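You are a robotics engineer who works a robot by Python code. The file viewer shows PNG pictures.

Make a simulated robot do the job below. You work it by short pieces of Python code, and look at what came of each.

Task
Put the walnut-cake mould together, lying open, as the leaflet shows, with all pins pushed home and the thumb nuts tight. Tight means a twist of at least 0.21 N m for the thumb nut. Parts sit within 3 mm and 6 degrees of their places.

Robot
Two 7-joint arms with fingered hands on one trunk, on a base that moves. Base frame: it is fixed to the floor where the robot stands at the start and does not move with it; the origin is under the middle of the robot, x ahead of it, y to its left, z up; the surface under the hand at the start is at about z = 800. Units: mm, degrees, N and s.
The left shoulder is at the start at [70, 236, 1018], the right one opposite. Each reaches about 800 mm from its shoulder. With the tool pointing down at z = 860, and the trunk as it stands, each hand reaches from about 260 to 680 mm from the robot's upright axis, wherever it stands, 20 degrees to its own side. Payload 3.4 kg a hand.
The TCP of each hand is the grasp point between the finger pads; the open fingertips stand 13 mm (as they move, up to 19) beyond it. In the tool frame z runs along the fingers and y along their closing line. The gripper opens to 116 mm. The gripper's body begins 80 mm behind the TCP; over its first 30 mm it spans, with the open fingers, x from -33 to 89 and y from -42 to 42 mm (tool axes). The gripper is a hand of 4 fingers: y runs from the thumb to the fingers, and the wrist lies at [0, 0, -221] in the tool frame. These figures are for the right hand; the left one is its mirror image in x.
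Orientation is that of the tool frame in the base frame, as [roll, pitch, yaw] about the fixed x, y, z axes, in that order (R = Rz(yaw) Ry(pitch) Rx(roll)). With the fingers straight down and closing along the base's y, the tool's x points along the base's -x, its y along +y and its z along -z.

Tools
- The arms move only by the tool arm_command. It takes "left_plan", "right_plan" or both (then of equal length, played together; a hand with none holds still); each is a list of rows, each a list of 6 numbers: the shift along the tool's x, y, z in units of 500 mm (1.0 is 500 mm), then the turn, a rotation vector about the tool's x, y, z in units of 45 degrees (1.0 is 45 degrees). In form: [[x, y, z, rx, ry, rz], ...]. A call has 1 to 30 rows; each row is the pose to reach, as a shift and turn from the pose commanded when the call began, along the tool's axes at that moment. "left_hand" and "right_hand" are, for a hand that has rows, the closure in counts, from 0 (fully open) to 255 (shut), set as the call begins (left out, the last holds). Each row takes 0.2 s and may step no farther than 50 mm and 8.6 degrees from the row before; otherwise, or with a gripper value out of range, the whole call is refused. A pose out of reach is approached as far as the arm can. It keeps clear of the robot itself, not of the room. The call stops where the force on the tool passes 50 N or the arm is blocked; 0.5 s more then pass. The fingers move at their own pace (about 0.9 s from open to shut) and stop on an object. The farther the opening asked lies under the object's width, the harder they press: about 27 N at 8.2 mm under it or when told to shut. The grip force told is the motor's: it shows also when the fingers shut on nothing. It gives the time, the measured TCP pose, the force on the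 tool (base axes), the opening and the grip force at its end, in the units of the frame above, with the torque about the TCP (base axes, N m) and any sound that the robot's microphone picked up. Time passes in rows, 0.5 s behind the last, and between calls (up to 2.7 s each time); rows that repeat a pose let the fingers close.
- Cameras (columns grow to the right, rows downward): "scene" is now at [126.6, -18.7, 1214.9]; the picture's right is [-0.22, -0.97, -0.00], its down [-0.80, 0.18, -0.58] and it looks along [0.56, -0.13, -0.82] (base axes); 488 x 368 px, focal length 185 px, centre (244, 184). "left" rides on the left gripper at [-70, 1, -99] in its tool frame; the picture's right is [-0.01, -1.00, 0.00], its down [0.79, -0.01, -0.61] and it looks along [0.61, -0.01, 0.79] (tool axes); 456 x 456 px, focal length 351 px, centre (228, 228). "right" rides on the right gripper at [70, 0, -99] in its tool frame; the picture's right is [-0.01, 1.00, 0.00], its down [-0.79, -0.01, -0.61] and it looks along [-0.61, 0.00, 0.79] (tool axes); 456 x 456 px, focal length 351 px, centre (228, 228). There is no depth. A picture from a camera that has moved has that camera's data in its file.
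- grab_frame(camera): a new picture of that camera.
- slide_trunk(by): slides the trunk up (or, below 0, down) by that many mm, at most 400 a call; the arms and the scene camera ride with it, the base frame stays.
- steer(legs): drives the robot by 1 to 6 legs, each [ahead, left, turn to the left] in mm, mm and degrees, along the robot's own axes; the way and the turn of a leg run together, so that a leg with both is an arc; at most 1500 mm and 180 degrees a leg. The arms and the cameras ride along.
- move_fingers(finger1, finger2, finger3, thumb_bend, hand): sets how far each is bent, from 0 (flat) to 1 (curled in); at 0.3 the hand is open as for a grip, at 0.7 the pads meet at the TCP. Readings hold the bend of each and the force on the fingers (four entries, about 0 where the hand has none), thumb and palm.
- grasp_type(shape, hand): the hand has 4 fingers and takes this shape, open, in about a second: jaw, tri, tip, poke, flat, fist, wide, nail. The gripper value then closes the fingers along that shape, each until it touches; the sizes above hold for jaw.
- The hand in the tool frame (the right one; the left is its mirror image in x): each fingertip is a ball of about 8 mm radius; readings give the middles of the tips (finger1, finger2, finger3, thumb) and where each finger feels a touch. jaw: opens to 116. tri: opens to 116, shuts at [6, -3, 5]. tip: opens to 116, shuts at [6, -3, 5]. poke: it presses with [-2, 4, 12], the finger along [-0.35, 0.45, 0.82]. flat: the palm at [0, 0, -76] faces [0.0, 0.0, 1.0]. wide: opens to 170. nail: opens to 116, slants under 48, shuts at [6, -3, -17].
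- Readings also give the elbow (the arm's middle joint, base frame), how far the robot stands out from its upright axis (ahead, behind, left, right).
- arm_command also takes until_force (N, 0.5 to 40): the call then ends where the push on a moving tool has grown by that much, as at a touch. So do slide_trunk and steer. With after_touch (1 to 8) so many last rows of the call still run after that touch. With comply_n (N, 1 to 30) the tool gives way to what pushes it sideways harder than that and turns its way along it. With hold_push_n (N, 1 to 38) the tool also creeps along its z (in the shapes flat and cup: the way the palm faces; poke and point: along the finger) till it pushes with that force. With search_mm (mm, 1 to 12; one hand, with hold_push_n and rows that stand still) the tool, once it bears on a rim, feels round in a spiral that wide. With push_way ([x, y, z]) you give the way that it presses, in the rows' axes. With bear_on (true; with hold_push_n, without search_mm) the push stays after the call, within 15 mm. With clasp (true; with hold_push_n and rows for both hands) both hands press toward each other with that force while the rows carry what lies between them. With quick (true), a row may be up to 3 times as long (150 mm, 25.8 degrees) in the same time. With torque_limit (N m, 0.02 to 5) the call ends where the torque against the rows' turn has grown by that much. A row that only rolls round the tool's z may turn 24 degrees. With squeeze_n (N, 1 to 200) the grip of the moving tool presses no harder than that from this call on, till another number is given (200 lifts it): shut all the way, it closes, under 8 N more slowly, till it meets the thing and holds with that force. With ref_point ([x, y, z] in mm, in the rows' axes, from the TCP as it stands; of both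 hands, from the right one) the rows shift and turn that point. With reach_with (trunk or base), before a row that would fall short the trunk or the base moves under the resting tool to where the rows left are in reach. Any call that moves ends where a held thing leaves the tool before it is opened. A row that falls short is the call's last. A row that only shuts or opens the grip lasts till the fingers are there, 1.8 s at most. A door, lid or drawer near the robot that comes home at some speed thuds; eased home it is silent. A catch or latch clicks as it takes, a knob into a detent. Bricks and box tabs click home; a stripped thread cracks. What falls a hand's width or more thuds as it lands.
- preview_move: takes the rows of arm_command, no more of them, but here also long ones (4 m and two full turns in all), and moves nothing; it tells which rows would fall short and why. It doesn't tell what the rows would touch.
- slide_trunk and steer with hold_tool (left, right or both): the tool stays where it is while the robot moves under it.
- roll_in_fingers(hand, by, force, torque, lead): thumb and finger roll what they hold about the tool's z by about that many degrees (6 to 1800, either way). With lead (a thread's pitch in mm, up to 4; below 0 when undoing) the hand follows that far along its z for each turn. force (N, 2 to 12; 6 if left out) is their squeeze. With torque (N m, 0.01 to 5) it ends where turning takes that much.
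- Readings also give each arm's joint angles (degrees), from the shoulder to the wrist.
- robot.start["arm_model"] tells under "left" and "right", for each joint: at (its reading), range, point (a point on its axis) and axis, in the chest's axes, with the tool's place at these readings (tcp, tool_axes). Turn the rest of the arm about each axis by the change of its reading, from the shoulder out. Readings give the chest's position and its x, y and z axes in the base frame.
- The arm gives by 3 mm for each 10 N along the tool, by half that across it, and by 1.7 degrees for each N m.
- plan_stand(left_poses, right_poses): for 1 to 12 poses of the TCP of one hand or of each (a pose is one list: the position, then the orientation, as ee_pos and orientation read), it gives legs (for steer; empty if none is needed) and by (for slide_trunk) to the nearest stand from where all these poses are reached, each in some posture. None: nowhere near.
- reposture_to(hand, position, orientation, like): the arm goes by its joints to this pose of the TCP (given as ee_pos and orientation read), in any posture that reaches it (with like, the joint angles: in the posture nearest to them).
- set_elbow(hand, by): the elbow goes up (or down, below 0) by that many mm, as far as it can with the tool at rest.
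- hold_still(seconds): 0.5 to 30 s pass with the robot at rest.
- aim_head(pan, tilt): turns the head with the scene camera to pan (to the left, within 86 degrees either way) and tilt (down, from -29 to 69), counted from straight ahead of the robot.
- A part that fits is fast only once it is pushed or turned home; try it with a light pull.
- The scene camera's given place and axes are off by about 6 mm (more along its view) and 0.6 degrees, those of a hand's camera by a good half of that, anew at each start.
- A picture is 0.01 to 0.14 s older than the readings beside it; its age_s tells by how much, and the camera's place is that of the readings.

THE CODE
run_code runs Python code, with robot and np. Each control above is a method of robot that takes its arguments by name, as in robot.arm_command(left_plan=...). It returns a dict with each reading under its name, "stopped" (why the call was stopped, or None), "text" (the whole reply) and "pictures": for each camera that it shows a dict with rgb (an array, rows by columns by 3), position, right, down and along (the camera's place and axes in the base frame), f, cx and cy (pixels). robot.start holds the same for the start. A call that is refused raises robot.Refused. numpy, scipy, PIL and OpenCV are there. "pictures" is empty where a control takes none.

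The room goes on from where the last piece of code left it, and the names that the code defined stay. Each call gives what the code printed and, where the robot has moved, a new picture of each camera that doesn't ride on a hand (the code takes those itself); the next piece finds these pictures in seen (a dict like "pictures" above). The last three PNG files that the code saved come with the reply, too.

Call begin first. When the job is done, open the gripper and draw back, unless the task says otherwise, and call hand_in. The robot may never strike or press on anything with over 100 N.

Request:
begin()

```text
The code runs in /workdir/runs/start0.
t: 0.0
left_ee_pos: [411.1, -23.6, 1038.0]
left_orientation: [180.0, 0.0, -180.0]
left_wrist_force: [0.0, 0.4, 0.6]
left_moment: [0.03, -0.03, -0.03]
left_finger_gap: 115.7
left_finger_force: 0.0
left_shape: jaw
left_bend: [0.3, 0.3, 0.3, 0.3]
left_finger forces: [0.0, 0.0, 0.1, 0.1, 0.0, 0.0]
left_fingertips: [[-19.0, 66.6, 5.5], [19.0, 66.2, 4.7], [18.5, -65.9, 5.2], [-19.0, -66.2, 6.1]]
left_joint angles: [110.2, 6.0, -69.9, 76.7, -73.9, 115.2, -12.1]
left_elbow: [325.0, 237.3, 1121.7]
right_ee_pos: [347.4, -421.1, 1104.0]
right_orientation: [180.0, 0.0, 180.0]
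right_wrist_force: [0.1, -0.3, -0.2]
right_moment: [-0.02, -0.02, 0.0]
right_finger_gap: 115.8
right_finger_force: 0.1
right_shape: jaw
right_bend: [0.3, 0.3, 0.3, 0.3]
right_finger forces: [0.0, 0.1, 0.0, 0.1, 0.0, 0.0]
right_fingertips: [[18.8, 65.7, 5.1], [-18.9, 66.3, 4.2], [-19.5, -65.6, 5.8], [18.7, -66.0, 4.7]]
right_joint angles: [10.2, 132.0, 11.8, 89.2, -46.2, 109.4, 97.6]
right_elbow: [63.5, -436.8, 1209.0]
trunk travel left (down, up): [-525.0, 415.0]
robot x, y, heading: [-3.0, -1.5, 0.0]
stands out: [506.0, 263.0, 306.0, 507.0]
chest position: [2.1, -0.6, 1018.6]
chest axes: [[1.0, 0.0, -0.0022], [0.0, 1.0, 0.0015], [0.0022, -0.0015, 1.0]]
head pan, tilt: [-12.9, 54.6]
at 0 s; pictures: scene
```

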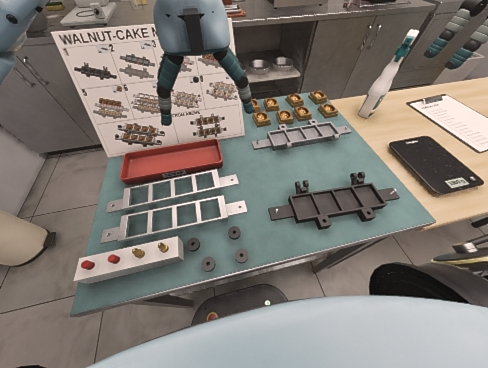

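```python
import numpy as np, cv2, time
from PIL import Image
print(robot.start.keys())
print(robot.start['arm_model'])
print(robot.start['pictures'].keys())
def save(p,name,scale=2):
    im=Image.fromarray(p['rgb']); im=im.resize((im.width*scale,im.height*scale),Image.LANCZOS); im.save(name)
for c in ['scene','left','right']:
    r=robot.grab_frame(camera=c)
    p=r['pictures'][c]
    print({k:v for k,v in p.items() if k!='rgb'})
    save(p,c+'.png',3 if c=='scene' else 2)
print(r.keys())
```

```text
dict_keys(['stopped', 'text', 't', 'left_ee_pos', 'left_orientation', 'left_wrist_force', 'left_moment', 'left_finger_gap', 'left_finger_force', 'left_shape', 'left_bend', 'left_finger forces', 'left_fingertips', 'left_joint angles', 'left_elbow', 'right_ee_pos', 'right_orientation', 'right_wrist_force', 'right_moment', 'right_finger_gap', 'right_finger_force', 'right_shape', 'right_bend', 'right_finger forces', 'right_fingertips', 'right_joint angles', 'right_elbow', 'trunk travel left (down, up)', 'robot x, y, heading', 'stands out', 'chest position', 'chest axes', 'head pan, tilt', 'pictures', 'arm_model'])
{'left': {'at': [110.24, 6.01, -69.91, 76.65, -73.89, 115.18, -12.14], 'range': [[-66.0, 170.0], [-23.0, 147.0], [-147.0, 147.0], [2.0, 144.0], [-164.0, 164.0], [-115.0, 115.0], [-172.0, 172.0]], 'point': [[67.8, 170.7, 0.0], [67.8, 237.6, -0.1], [144.3, 246.2, 28.3], [322.0, 239.6, 104.7], [366.5, 162.8, 153.6], [405.5, -19.6, 241.8], [405.7, -19.7, 186.8]], 'axis': [[0.0, -1.0, 0.0015], [-0.348, 0.0014, 0.9375], [-0.9324, -0.1051, -0.3459], [0.3605, -0.3428, -0.8675], [-0.1886, 0.884, -0.4277], [0.9777, 0.2102, 0.0034], [-0.0038, 0.0018, 1.0]], 'slides': [False, False, False, False, False, False, False], 'tcp': [406.3, -20.0, 20.4], 'tool_axes': [[-1.0, 0.0001, -0.0038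], [0.0001, 1.0, -0.0018], [0.0038, -0.0018, -1.0]]}, 'right': {'at': [10.22, 131.95, 11.76, 89.16, -46.22, 109.35, 97.59], 'range': [[-66.0, 170.0], [-23.0, 147.0], [-147.0, 147.0], [2.0, 144.0], [-164.0, 164.0], [-115.0, 115.0], [-172.0, 172.0]], 'point': [[67.8, -167.7, 0.5], [67.8, -234.6, 0.6], [58.0, -295.6, 54.6], [61.8, -433.8, 190.0], [148.7, -443.0, 241.3], [341.5, -417.0, 310.2], [341.6, -417.1, 255.2]], 'axis': [[0.0, -1.0, 0.0015], [-0.9837, -0.0003, -0.1796], [-0.12, -0.7428, 0.6587], [-0.3312, 0.6555, 0.6787], [0.934, 0.1258, 0.3342], [-0.1326, 0.9912, -0.0026], [0.0033, -0.0021, -1.0]], 'slides': [False, False, False, False, False, False, False], 'tcp': [342.2, -417.5, 88.8], 'tool_axes': [[-1.0, -0.0005, -0.0033], [-0.0005, 1.0, -0.0021], [0.0033, -0.0021, -1.0]]}}
dict_keys(['scene', 'right', 'left'])
{'position': array([ 126.6,  -18.7, 1214.9]), 'right': array([-2.239e-01, -9.746e-01, -9.000e-04]), 'down': array([-0.7958,  0.1834, -0.5771]), 'along': array([ 0.5626, -0.1285, -0.8167]), 'f': 184.9, 'cx': 244.0, 'cy': 184.0, 'age_s': 0.047}
{'position': array([ 480.7,  -23.7, 1136.5]), 'right': array([ 9.1e-03, -1.0e+00, -7.0e-04]), 'down': array([-0.7938, -0.0077,  0.6082]), 'along': array([-0.6082, -0.0049, -0.7938]), 'f': 351.2, 'cx': 228.0, 'cy': 228.0, 'age_s': 0.025}
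{'position': array([ 276.4, -420. , 1203.9]), 'right': array([7.9e-03, 1.0e+00, 2.0e-04]), 'down': array([ 0.796 , -0.0065,  0.6054]), 'along': array([ 0.6054, -0.0047, -0.796 ]), 'f': 351.2, 'cx': 228.0, 'cy': 228.0, 'age_s': 0.048}
dict_keys(['stopped', 'text', 'taken', 'pictures'])
at 0 s; pictures: scene.png, left.png, right.png
```

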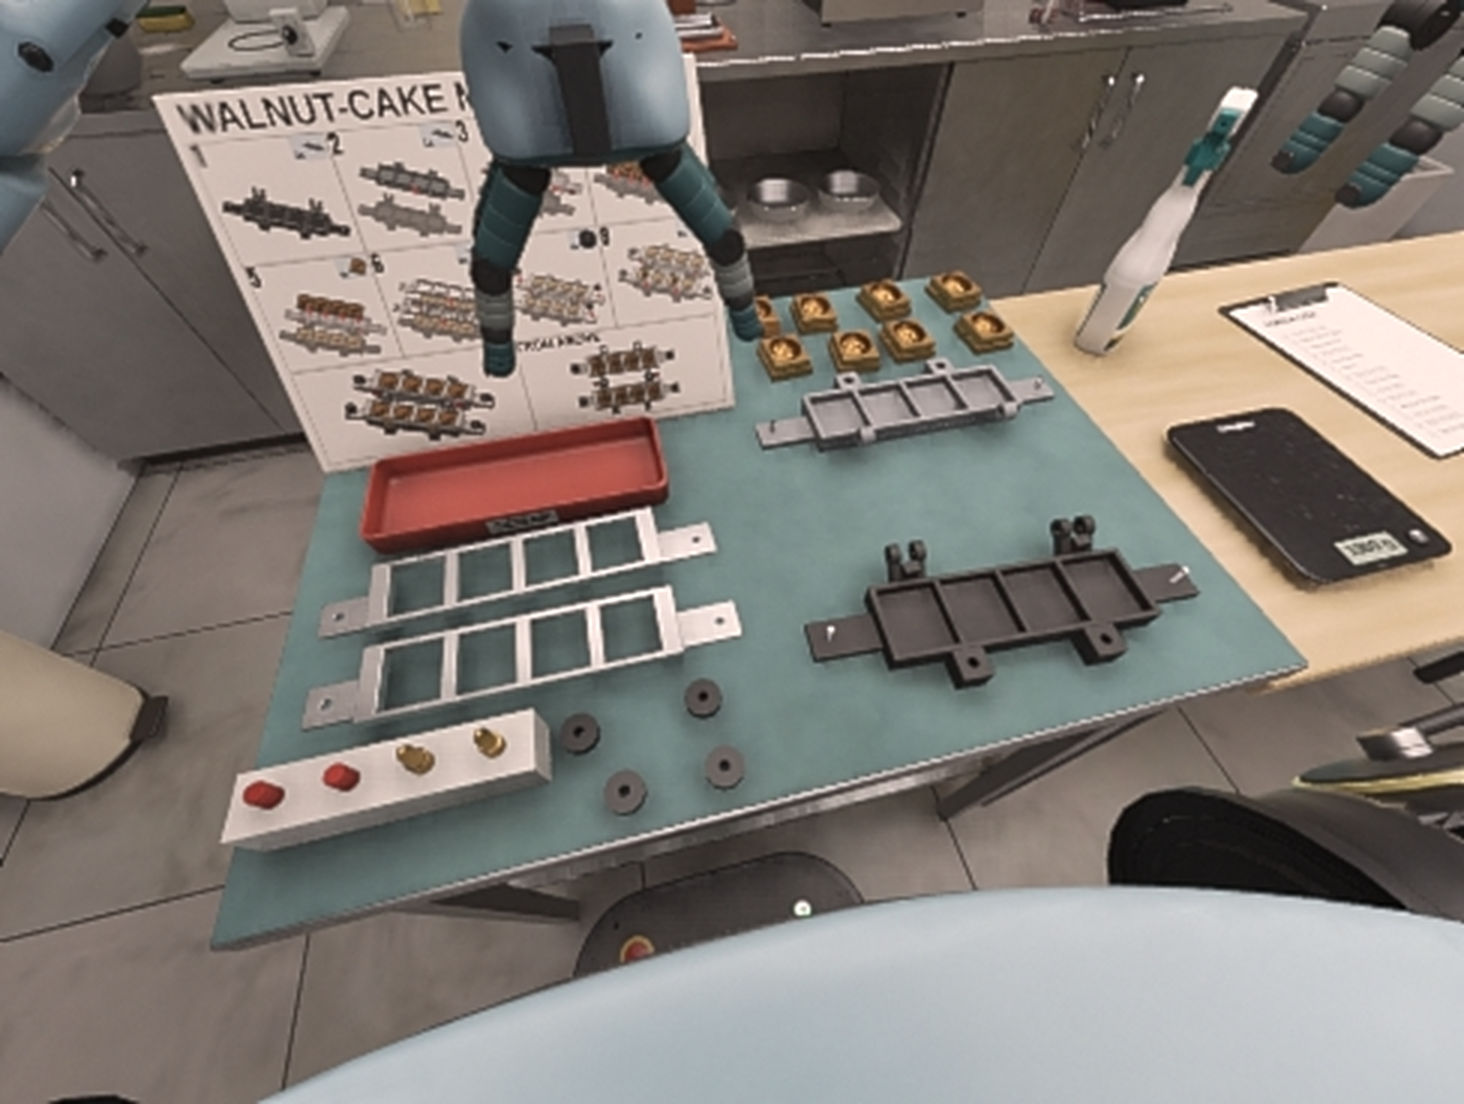

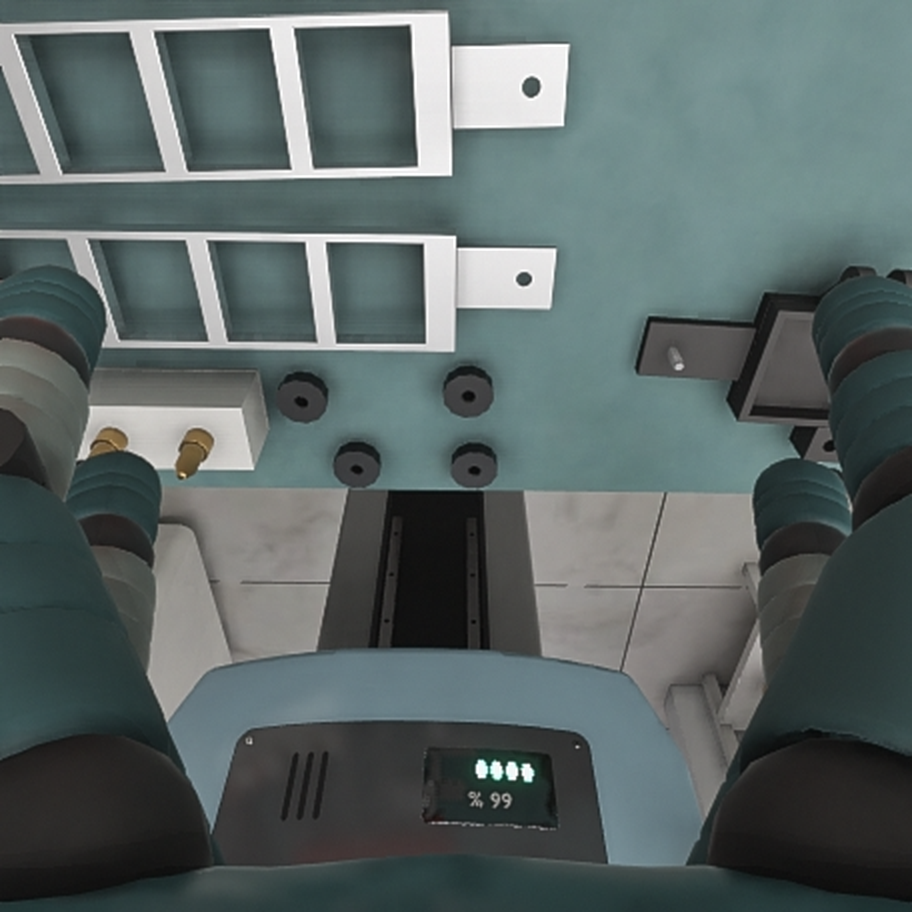

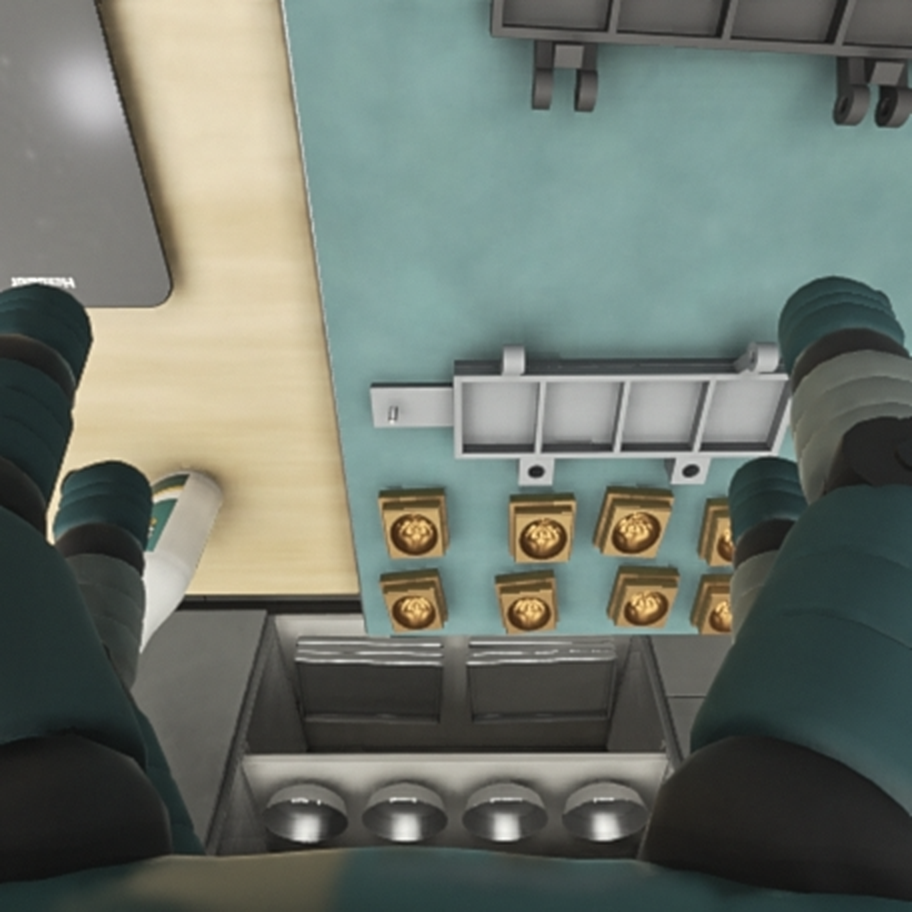

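```python
from scipy.spatial.transform import Rotation as Rot, Slerp
np.set_printoptions(precision=1,suppress=True,linewidth=160)
S={'last':robot.start}
def upd(r):
    if 'left_ee_pos' in r: S['last']=r
    return r
def pos(h): return np.array(S['last'][h+'_ee_pos'],float)
def ori(h): return Rot.from_euler('xyz',S['last'][h+'_orientation'],degrees=True).as_matrix()
def eul(R): return Rot.from_matrix(R).as_euler('xyz',degrees=True)
def Rz(a): return Rot.from_euler('z',a,degrees=True).as_matrix()
def Ry(a): return Rot.from_euler('y',a,degrees=True).as_matrix()
def Rx(a): return Rot.from_euler('x',a,degrees=True).as_matrix()
D0=np.diag([-1.,1,-1])
def down(yaw=0): return Rz(yaw)@D0
def ray(p,u,v):
    d=p['along']+p['right']*(u-p['cx'])/p['f']+p['down']*(v-p['cy'])/p['f']
    return d/np.linalg.norm(d)
def bp(p,u,v,z):
    d=ray(p,u,v); t=(z-p['position'][2])/d[2]; return p['position']+t*d
def proj(p,X):
    d=np.asarray(X,float)-p['position']
    z=d@p['along']
    return np.stack([p['cx']+p['f']*(d@p['right'])/z,p['cy']+p['f']*(d@p['down'])/z],-1)
def tri(obs):
    A=np.zeros((3,3));b=np.zeros(3)
    for p,u,v in obs:
        d=ray(p,u,v);M=np.eye(3)-np.outer(d,d);A+=M;b+=M@p['position']
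    X=np.linalg.solve(A,b)
    return X,[np.round(proj(p,X)-[u,v],1) for p,u,v in obs]
PIC={}
def grab(c,name=None,scale=2,show=True):
    p=robot.grab_frame(camera=c)['pictures'][c]
    p=dict(p)
    if c!='scene':
        p['tcp']=pos(c);p['R']=ori(c)
    if name: PIC[name]=p
    if show: save(p,(name or c)+'.png',scale)
    return p
s0=grab('scene','s0',show=False); l0=grab('left','l0',show=False); r0=grab('right','r0',show=False)
for n,(u,v) in dict(tFL=(212,948),tFR=(1305,663),tBR=(968,277),leafL=(325,472),leafR=(733,407),darkL=(830,635),darkR=(1175,580),lightL=(772,432),lightR=(1037,390),nut1=(580,733),nut2=(703,697),nut3=(625,792),nut4=(725,766),blk1=(235,845),blk2=(550,780),fr1L=(325,705),fr1R=(720,621),fr2L=(338,617),fr2R=(696,540),trayL=(375,550),trayR=(665,500),ins=(785,360),ins2=(955,293),bottle=(1095,345)).items():
    print(n,bp(s0,u/3,v/3,800))
print(tri([(s0,720/3,621/3),(l0,524/2,279/2)]))
print(tri([(s0,696/3,540/3),(l0,531/2,87/2)]))
print(tri([(s0,1037/3,390/3),(r0,393/2,410/2)]))
```

```text
tFL [195.7 290.8 800. ]
tFR [ 203.1 -507.2  800. ]
tBR [ 800.1 -514.2  800. ]
leafL [603.1 298.4 800. ]
leafR [ 606.5 -129.7  800. ]
darkL [ 312.2 -144.2  800. ]
darkR [ 295.  -458.6  800. ]
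lightL [ 557.5 -161.7  800. ]
lightR [ 556.4 -477.9  800. ]
nut1 [277.   63.2 800. ]
nut2 [283.7 -31.4 800. ]
nut3 [228.3  35.3 800. ]
nut4 [229.8 -36.8 800. ]
blk1 [253.5 292.9 800. ]
blk2 [248.3  86.3 800. ]
fr1L [342.5 252.4 800. ]
fr1R [345.4 -58.2 800. ]
fr2L [421.6 256.1 800. ]
fr2R [433.2 -54.4 800. ]
trayL [488.3 235.2 800. ]
trayR [488.  -33.9 800. ]
ins [ 675.7 -210.4  800. ]
ins2 [ 766.2 -477.8  800. ]
bottle [ 618.1 -594.1  800. ]
(array([340.2, -57.7, 809.8]), [array([ 0.2, -0. ]), array([-0.5, -0. ])])
(array([425.1, -54.3, 811.1]), [array([ 0.3, -0.1]), array([-1.1, -0. ])])
(array([ 538.9, -463.2,  812.6]), [array([0.5, 0.9]), array([0.8, 2.4])])
at 0 s; pictures: none, as the robot has not moved
```

```python
def row(h,p,R,p0=None,R0=None):
    p0=pos(h) if p0 is None else p0; R0=ori(h) if R0 is None else R0
    return list(R0.T@(np.asarray(p,float)-p0)/500)+list(Rot.from_matrix(R0.T@R).as_rotvec(degrees=True)/45)
def plan(h,wps,step=40,ang=7.5):
    p0=pos(h);R0=ori(h);rows=[];pa,Ra=p0,R0
    for p,R in wps:
        p=pa if p is None else np.asarray(p,float); R=Ra if R is None else R
        rv=Rot.from_matrix(Ra.T@R).as_rotvec()
        n=max(1,int(np.ceil(max(np.linalg.norm(p-pa)/step,np.degrees(np.linalg.norm(rv))/ang))))
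        for i in range(1,n+1):
            rows.append(row(h,pa+(p-pa)*i/n,Ra@Rot.from_rotvec(rv*i/n).as_matrix(),p0,R0))
        pa,Ra=p,R
    return [[float(x) for x in r] for r in rows]
def rep(h,r=None,extra=False):
    r=r or S['last']
    print(h,'t',r['t'],'pos',r[h+'_ee_pos'],'ori',r[h+'_orientation'],'F',r[h+'_wrist_force'],'M',r[h+'_moment'],'gap',r[h+'_finger_gap'],'gf',r[h+'_finger_force'],'stop:',r['stopped'])
    std=set(r.keys())
    for line in r['text'].split('\n'):
        k=line.split(':')[0]
        if k not in std or k in ('sound',): print('   >',line)
    if extra: print('  joints',r[h+'_joint angles'],'tips',r[h+'_fingertips'],'ff',r[h+'_finger forces'],'chest',r['chest position'],'elbow',r[h+'_elbow'])
def cmd(h,rows,hand=None,quiet=False,**kw):
    a={h+'_plan':rows}
    if hand is not None: a[h+'_hand']=int(round(hand))
    r=upd(robot.arm_command(**a,**kw))
    if not quiet or r['stopped']: rep(h,r)
    return r
def goto(h,p=None,R=None,hand=None,step=40,ang=7.5,quiet=False,hold=0,**kw):
    p=pos(h) if p is None else np.asarray(p,float); R=ori(h) if R is None else R
    while True:
        rows=plan(h,[(p,R)],step,ang)
        if len(rows)+hold<=30: return cmd(h,rows+[rows[-1]]*hold,hand,quiet,**kw)
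        r=cmd(h,rows[:min(30,len(rows)-1)],hand,True,**kw)
        if r['stopped']: return r
def prev(h,wps):
    rows=plan(h,wps,step=150,ang=25)
    r=robot.preview_move(**{h+'_plan':rows}); print(r['text']); return r
Rl=Ry(-95)@D0
print(Rl)
prev('left',[([430,90,1030],Rl)])
```

```text
[[ 0.1  0.   1. ]
 [ 0.   1.   0. ]
 [-1.   0.   0.1]]
left hand would fall short: row 4 (row 4: joint 4 at its end (1 is at the shoulder); short by 27.0 mm and 22.0 degrees; the last pose is in reach with the trunk moved by -150.0 mm; with reach_with the robot looks for a place from which the rows are in reach)
left fingertips at the last pose, as now bent (base frame): [[432.0, 158.0, 1049.0], [435.0, 158.0, 1011.0], [435.0, 26.0, 1011.0], [432.0, 26.0, 1049.0]]
at 0 s; pictures: scene
```

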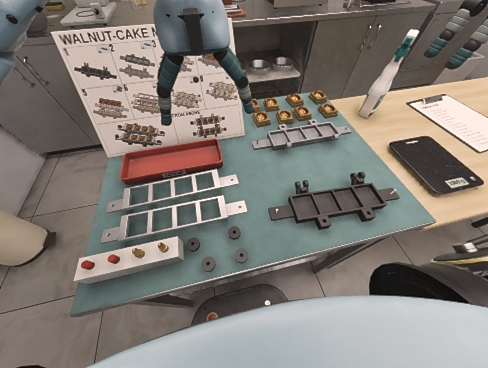

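```python
for p in ([490,90,1010],[470,90,1000],[510,150,1010]):
    prev('left',[(p,Rl)])
Rl2=Ry(-85)@D0
prev('left',[([470,90,1010],Rl2)])
```

```text
every row is in reach
left fingertips at the last pose, as now bent (base frame): [[492.0, 158.0, 1029.0], [495.0, 158.0, 991.0], [495.0, 26.0, 991.0], [492.0, 26.0, 1029.0]]
left hand would fall short: row 4 (row 4: joint 4 at its end (1 is at the shoulder); short by 17.0 mm and 12.0 degrees; the last pose is in reach with the trunk moved by 50.0 mm; with reach_with the robot looks for a place from which the rows are in reach)
left fingertips at the last pose, as now bent (base frame): [[472.0, 158.0, 1019.0], [475.0, 158.0, 981.0], [475.0, 26.0, 981.0], [472.0, 26.0, 1019.0]]
left hand would fall short: row 4 (row 4: joint 4 at its end (1 is at the shoulder); short by 25.0 mm and 12.0 degrees; another posture of the arm reaches the last pose; with reach_with the robot looks for a place from which the rows are in reach)
left fingertips at the last pose, as now bent (base frame): [[512.0, 218.0, 1029.0], [515.0, 218.0, 991.0], [515.0, 86.0, 991.0], [512.0, 86.0, 1029.0]]
left hand would fall short: row 4 (row 4: joint 4 at its end (1 is at the shoulder); short by 6.0 mm and 4.0 degrees; the last pose is in reach with the trunk moved by -50.0 mm; with reach_with the robot looks for a place from which the rows are in reach)
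left fingertips at the last pose, as now bent (base frame): [[475.0, 158.0, 1028.0], [472.0, 158.0, 990.0], [472.0, 26.0, 990.0], [475.0, 26.0, 1028.0]]
at 0 s; pictures: scene
```

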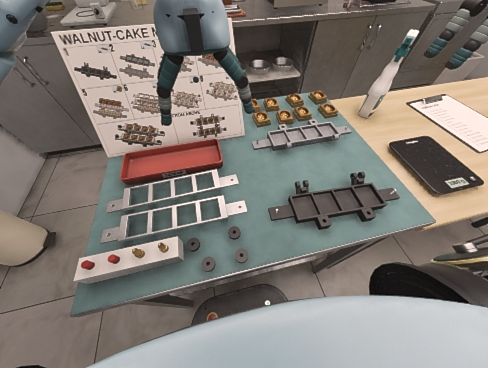

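```python
goto('left',[490,90,1010],Rl)
upd(robot.grasp_type(shape='wide',hand='left')); rep('left',extra=True)
p=grab('left','leaf0',3)
```

```text
left t 3.3 pos [490.9, 90.3, 1009.4] ori [0.3, 84.8, 0.1] F [-0.2, 0.1, 0.3] M [-0.01, -0.02, -0.03] gap 115.7 gf 0.1 stop: None
left t 4.2 pos [490.8, 90.0, 1009.6] ori [0.7, 84.9, 0.6] F [-0.1, 0.2, -0.9] M [-0.01, -0.01, 0.0] gap 168.8 gf 0.0 stop: None
  joints [134.1, 23.2, -131.3, 141.3, -164.2, 99.0, 41.5] tips [[-19.1, 93.4, -12.6], [19.1, 93.4, -13.8], [18.9, -93.0, -13.1], [-19.4, -93.6, -14.4]] ff [0.0, 0.1, 0.0, 0.0, 0.0, 0.1] chest [1.7, 0.2, 1019.1] elbow [270.2, 321.8, 1188.0]
at 4 s; pictures: scene, leaf0.png
```

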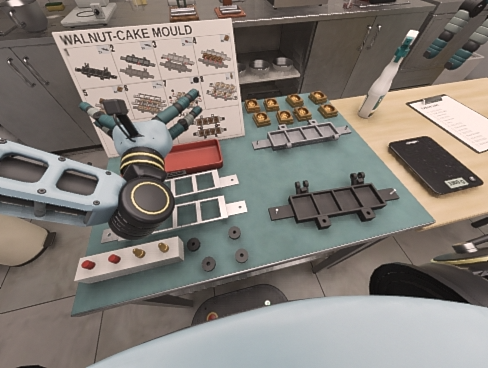

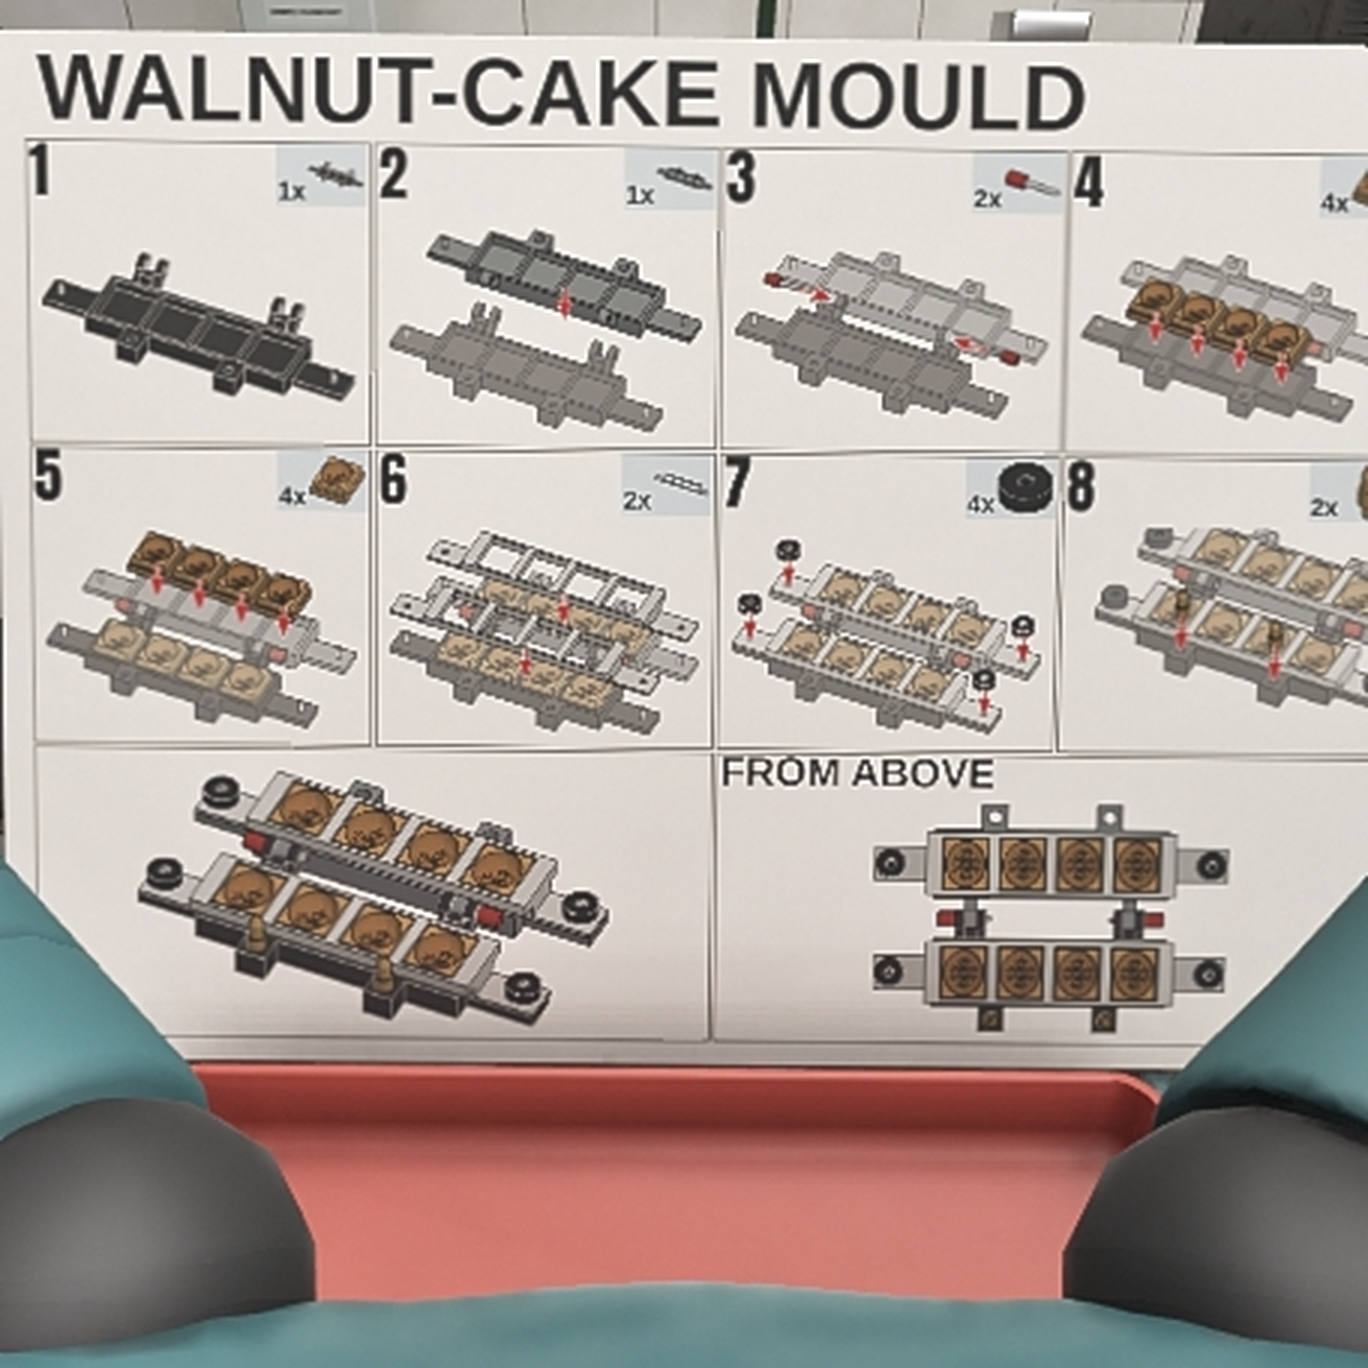

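```python
lf=PIC['leaf0']
print(tri([(s0,178/3,110/3),(lf,38/3,55/3)]))
print(tri([(s0,254/3,280/3),(lf,47/3,475/3)]))
print(tri([(s0,587/3,239/3),(lf,1025/3,485/3)]))
print(tri([(s0,352/3,412/3),(lf,163/3,872/3)]))
for p in ([560,10,980],[560,150,980],[540,0,930]):
    prev('left',[(p,Rl)])
```

```text
(array([ 753.4,  286.7, 1058.5]), [array([ 1.1, -0.4]), array([-3.2,  0.5])])
(array([728.5, 307.4, 935.3]), [array([ 0. , -0.1]), array([-0.3,  0.3])])
(array([670.4,  -7.7, 961.4]), [array([0.5, 1.5]), array([-0.5, -4.4])])
(array([625.6, 248.2, 849.3]), [array([0.6, 0.1]), array([-1.8, -0.6])])
every row is in reach
left fingertips at the last pose, as now bent (base frame): [[543.0, 105.0, 997.0], [546.0, 105.0, 960.0], [547.0, -81.0, 960.0], [542.0, -82.0, 997.0]]
left hand would fall short: row 1 (row 1: joint 3, 5 at its end (1 is at the shoulder); short by 49.0 mm and 0.0 degrees; another posture of the arm reaches the last pose; with reach_with the robot looks for a place from which the rows are in reach)
left fingertips at the last pose, as now bent (base frame): [[543.0, 245.0, 997.0], [546.0, 245.0, 959.0], [546.0, 59.0, 960.0], [542.0, 58.0, 997.0]]
every row is in reach
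left fingertips at the last pose, as now bent (base frame): [[523.0, 95.0, 947.0], [526.0, 95.0, 910.0], [527.0, -91.0, 910.0], [522.0, -92.0, 948.0]]
at 4 s; pictures: scene
```

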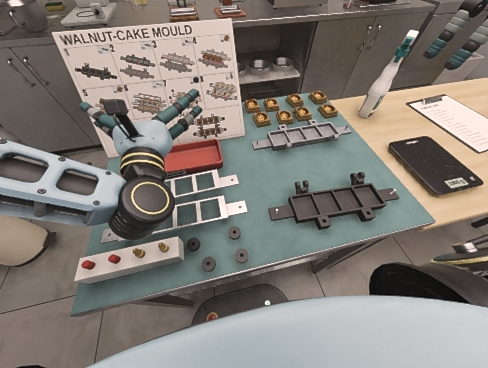

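```python
goto('left',[610,-10,1000],Rl)
p=grab('left','leaf1',3)
goto('left',[570,-10,920],Rl)
p=grab('left','leaf2',3)
prev('left',[([570,170,920],Rz(15)@Rl)])
```

```text
left t 6.4 pos [608.2, -7.3, 998.7] ori [0.6, 84.9, 0.5] F [-0.6, -0.5, 0.3] M [-0.01, -0.01, 0.0] gap 169.5 gf 0.0 stop: None
left t 7.4 pos [569.5, -11.3, 920.7] ori [0.4, 84.8, 0.3] F [0.2, 0.1, -0.1] M [0.0, -0.01, 0.03] gap 169.5 gf 0.1 stop: None
every row is in reach
left fingertips at the last pose, as now bent (base frame): [[530.0, 257.0, 938.0], [533.0, 258.0, 900.0], [583.0, 77.0, 900.0], [579.0, 74.0, 938.0]]
at 7 s; pictures: scene, leaf1.png, leaf2.png
```

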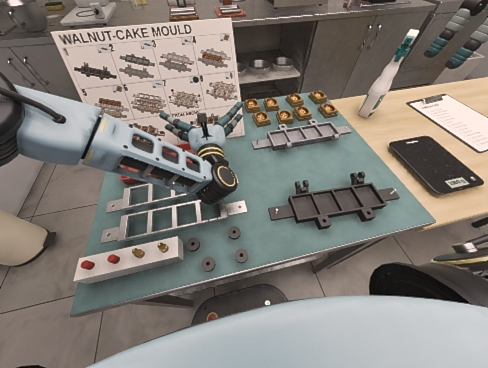

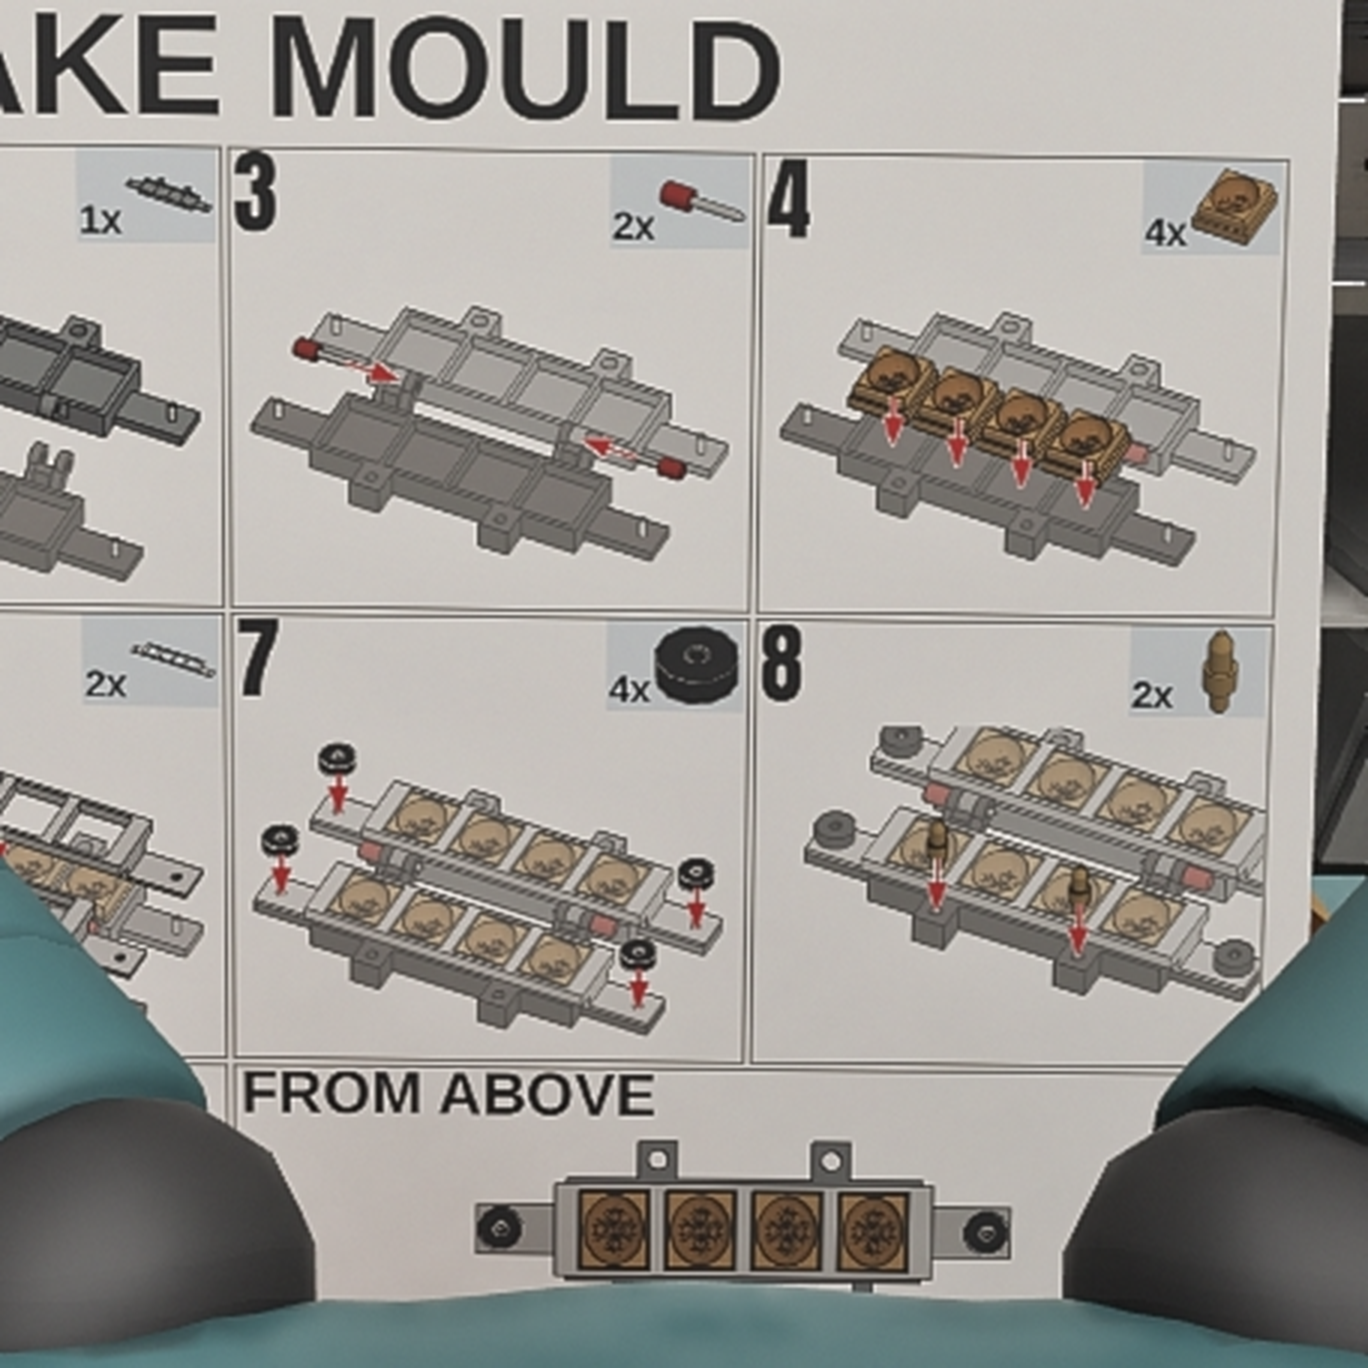

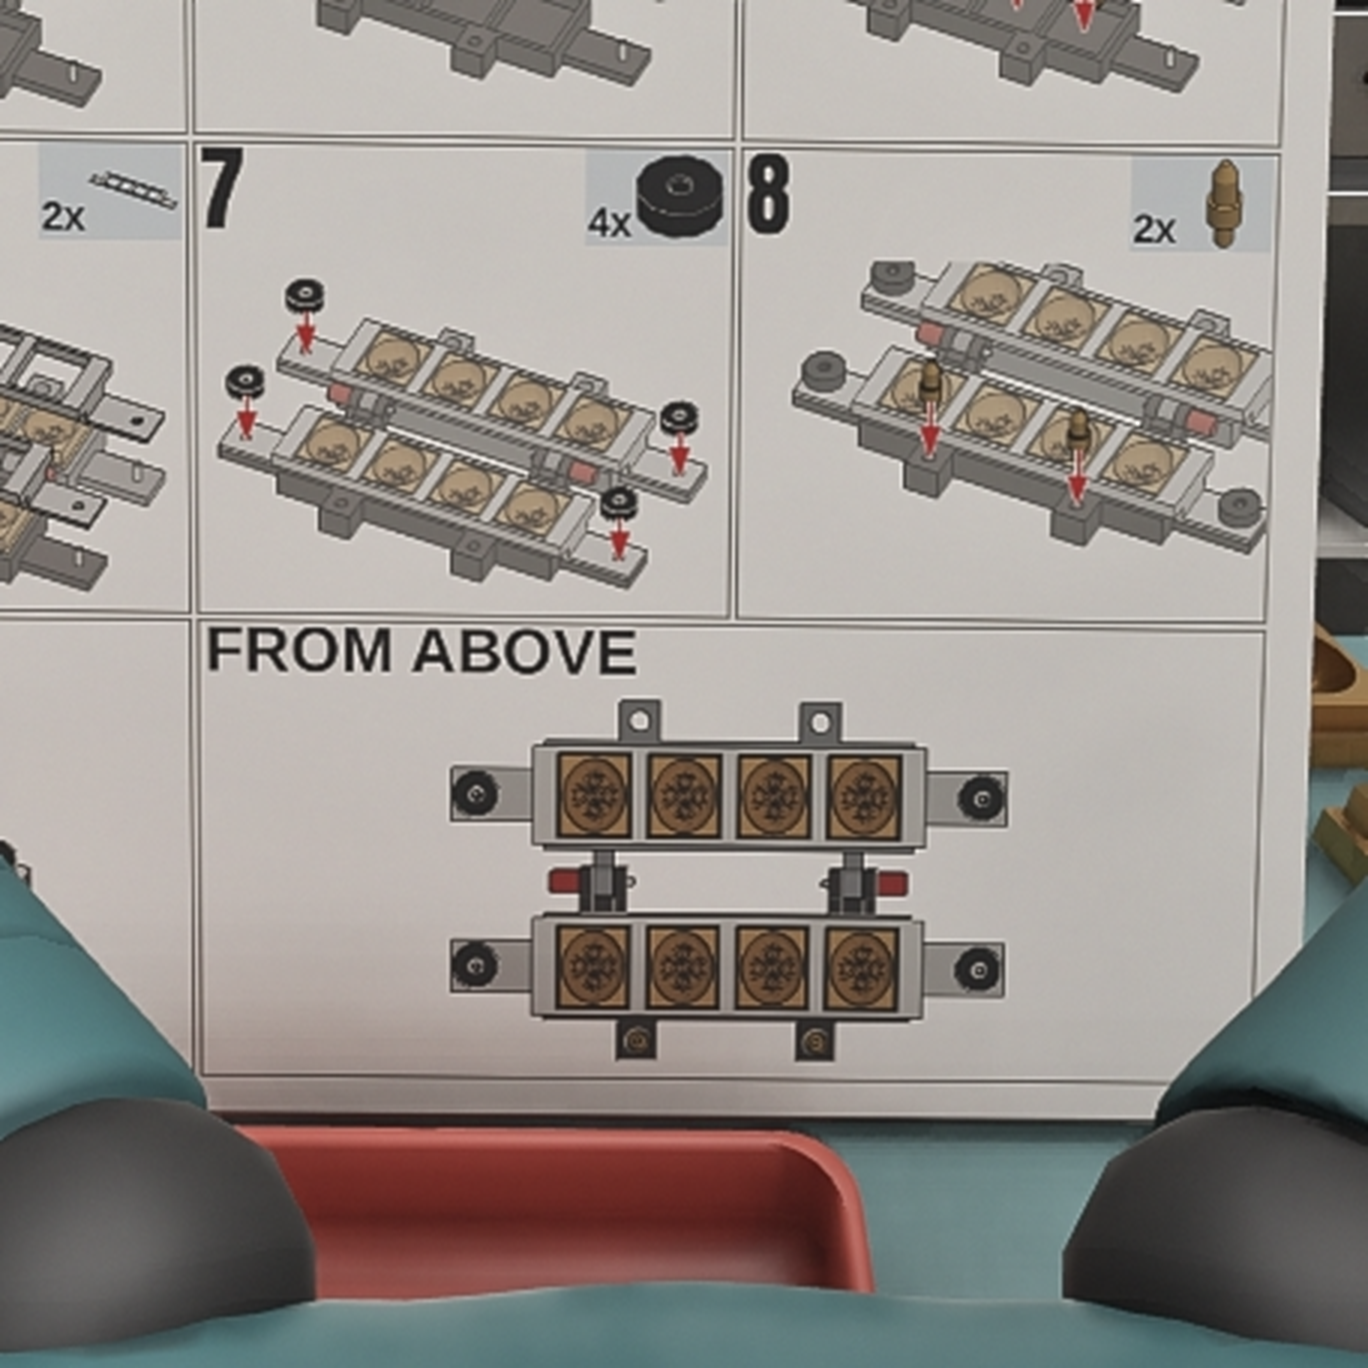

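```python
goto('left',[570,170,920],Rz(15)@Rl)
p=grab('left','leaf3',3)
goto('left',[610,170,1010],Rz(15)@Rl)
p=grab('left','leaf4',3)
rep('left',extra=True)
```

```text
left t 9.0 pos [567.3, 169.6, 919.1] ori [2.4, 85.4, 17.6] F [0.7, 0.1, 1.1] M [0.0, -0.01, 0.05] gap 169.5 gf 0.0 stop: None
left t 10.2 pos [613.8, 172.6, 1012.0] ori [-1.0, 85.0, 14.0] F [-0.3, 0.5, -0.6] M [0.04, 0.0, 0.03] gap 169.5 gf 0.0 stop: None
left t 10.2 pos [613.8, 172.6, 1012.0] ori [-1.0, 85.0, 14.0] F [-0.3, 0.5, -0.6] M [0.04, 0.0, 0.03] gap 169.5 gf 0.0 stop: None
  joints [134.5, 20.6, -142.6, 117.1, -159.1, 85.3, 43.2] tips [[-19.0, 94.0, -13.0], [19.3, 94.3, -13.0], [18.7, -94.4, -13.0], [-19.1, -94.5, -13.6]] ff [0.1, 0.1, 0.1, 0.0, 0.0, 0.0] chest [1.7, 0.3, 1018.9] elbow [274.8, 315.1, 1185.6]
at 10 s; pictures: scene, leaf3.png, leaf4.png
```

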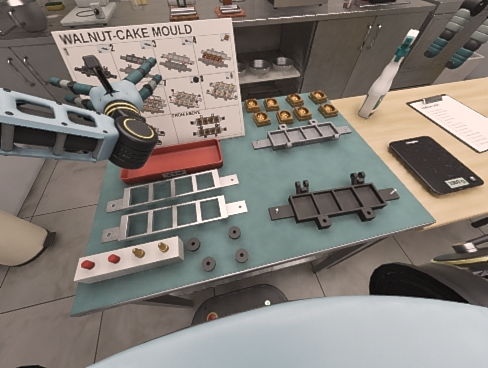

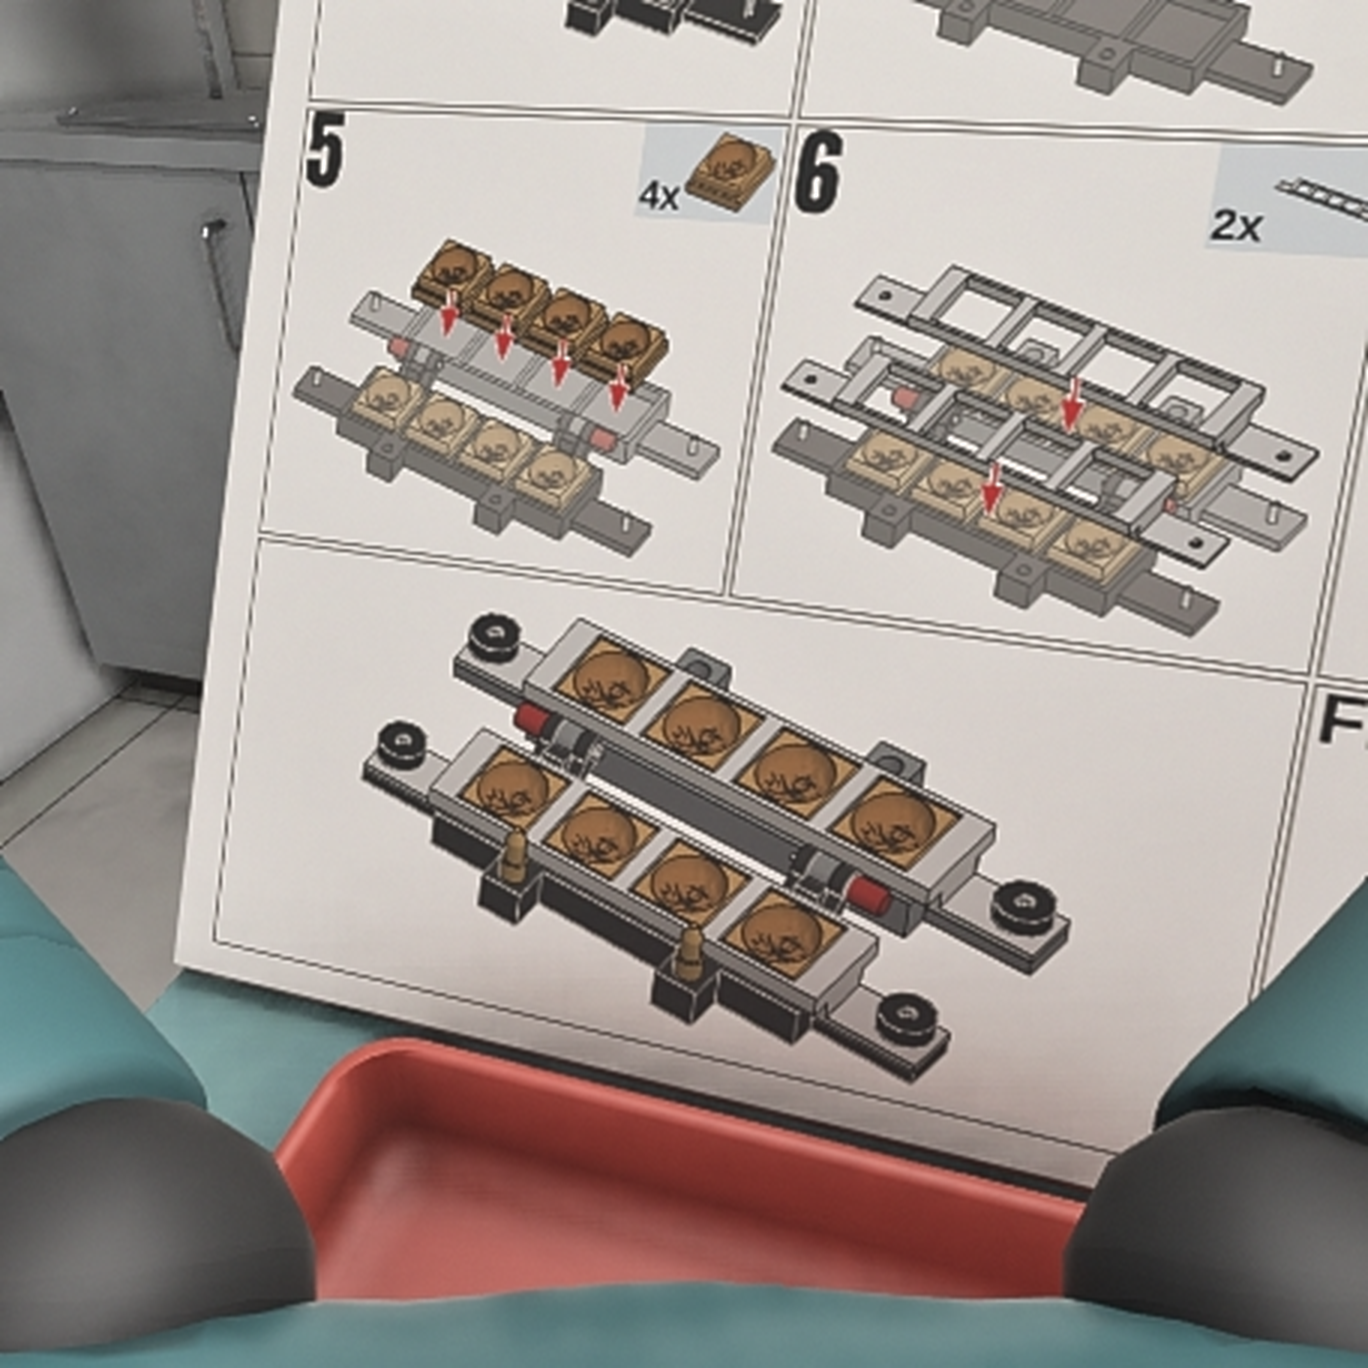

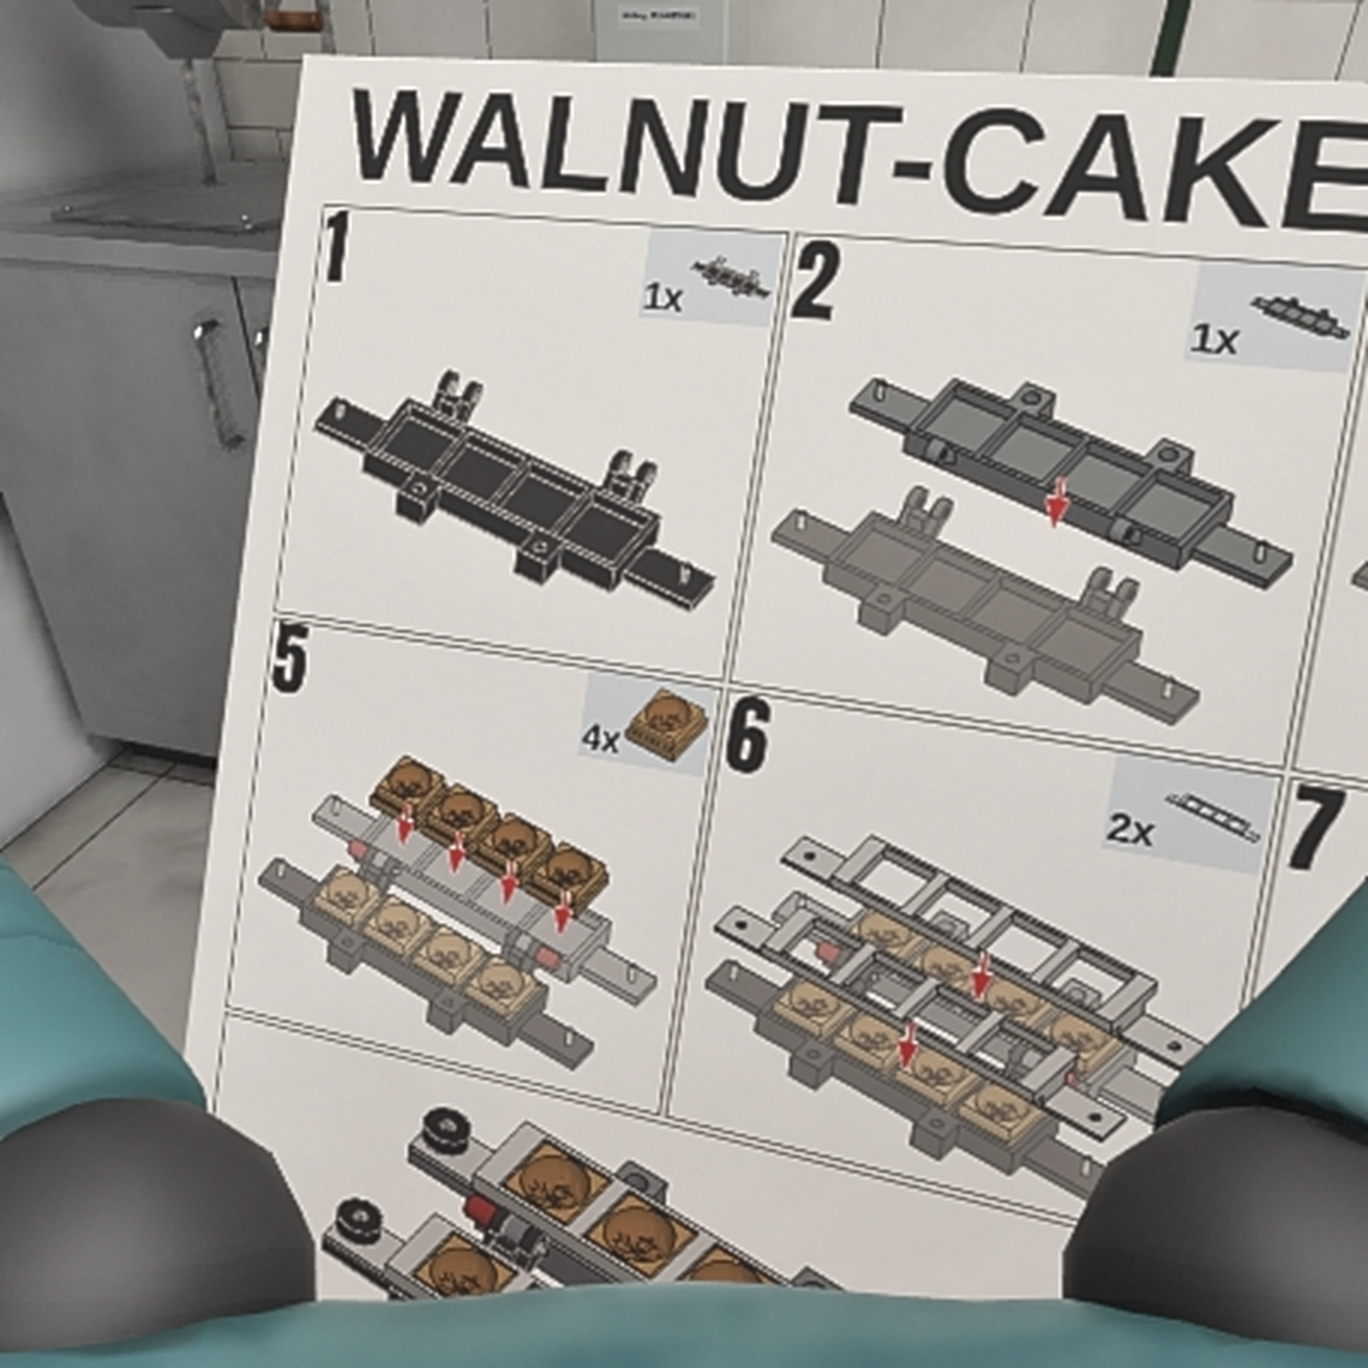

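```python
CAM={'left':np.array([-70,1,-99.]),'right':np.array([70,0,-99.])}
RLd=Ry(-37.7)@D0
def campose(h,c,R): return np.asarray(c,float)-R@CAM[h]
print(campose('left',[390,150,1120],RLd))
prev('left',[([500,150,1030],Ry(-60)@D0),(campose('left',[390,150,1120],RLd),RLd)])
RRd=Ry(-37.7)@down(180)
print(campose('right',[330,-300,1100],RRd))
prev('right',[([400,-350,1080],down(90)),([400,-350,1080],down(179))])
prev('right',[([400,-350,1080],down(-90)),([400,-350,1080],down(-179))])
```

```text
[395.2 149.  998.9]
every row is in reach
left fingertips at the last pose, as now bent (base frame): [[400.0, 241.0, 1019.0], [370.0, 241.0, 996.0], [370.0, 53.0, 996.0], [400.0, 52.0, 1021.0]]
[ 335.2 -300.   978.9]
every row is in reach
right fingertips at the last pose, as now bent (base frame): [[417.0, -417.0, 1074.0], [379.0, -416.0, 1074.0], [382.0, -284.0, 1074.0], [420.0, -285.0, 1074.0]]
right hand would fall short: row 4, 5, 6, 7, 8 (row 4: joint 2, 7 at its end (1 is at the shoulder); short by 16.0 mm and 15.0 degrees; another posture of the arm reaches the last pose; with reach_with the robot looks for a place from which the rows are in reach)
right fingertips at the last pose, as now bent (base frame): [[420.0, -416.0, 1074.0], [382.0, -417.0, 1074.0], [379.0, -285.0, 1074.0], [417.0, -284.0, 1074.0]]
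at 10 s; pictures: scene
```

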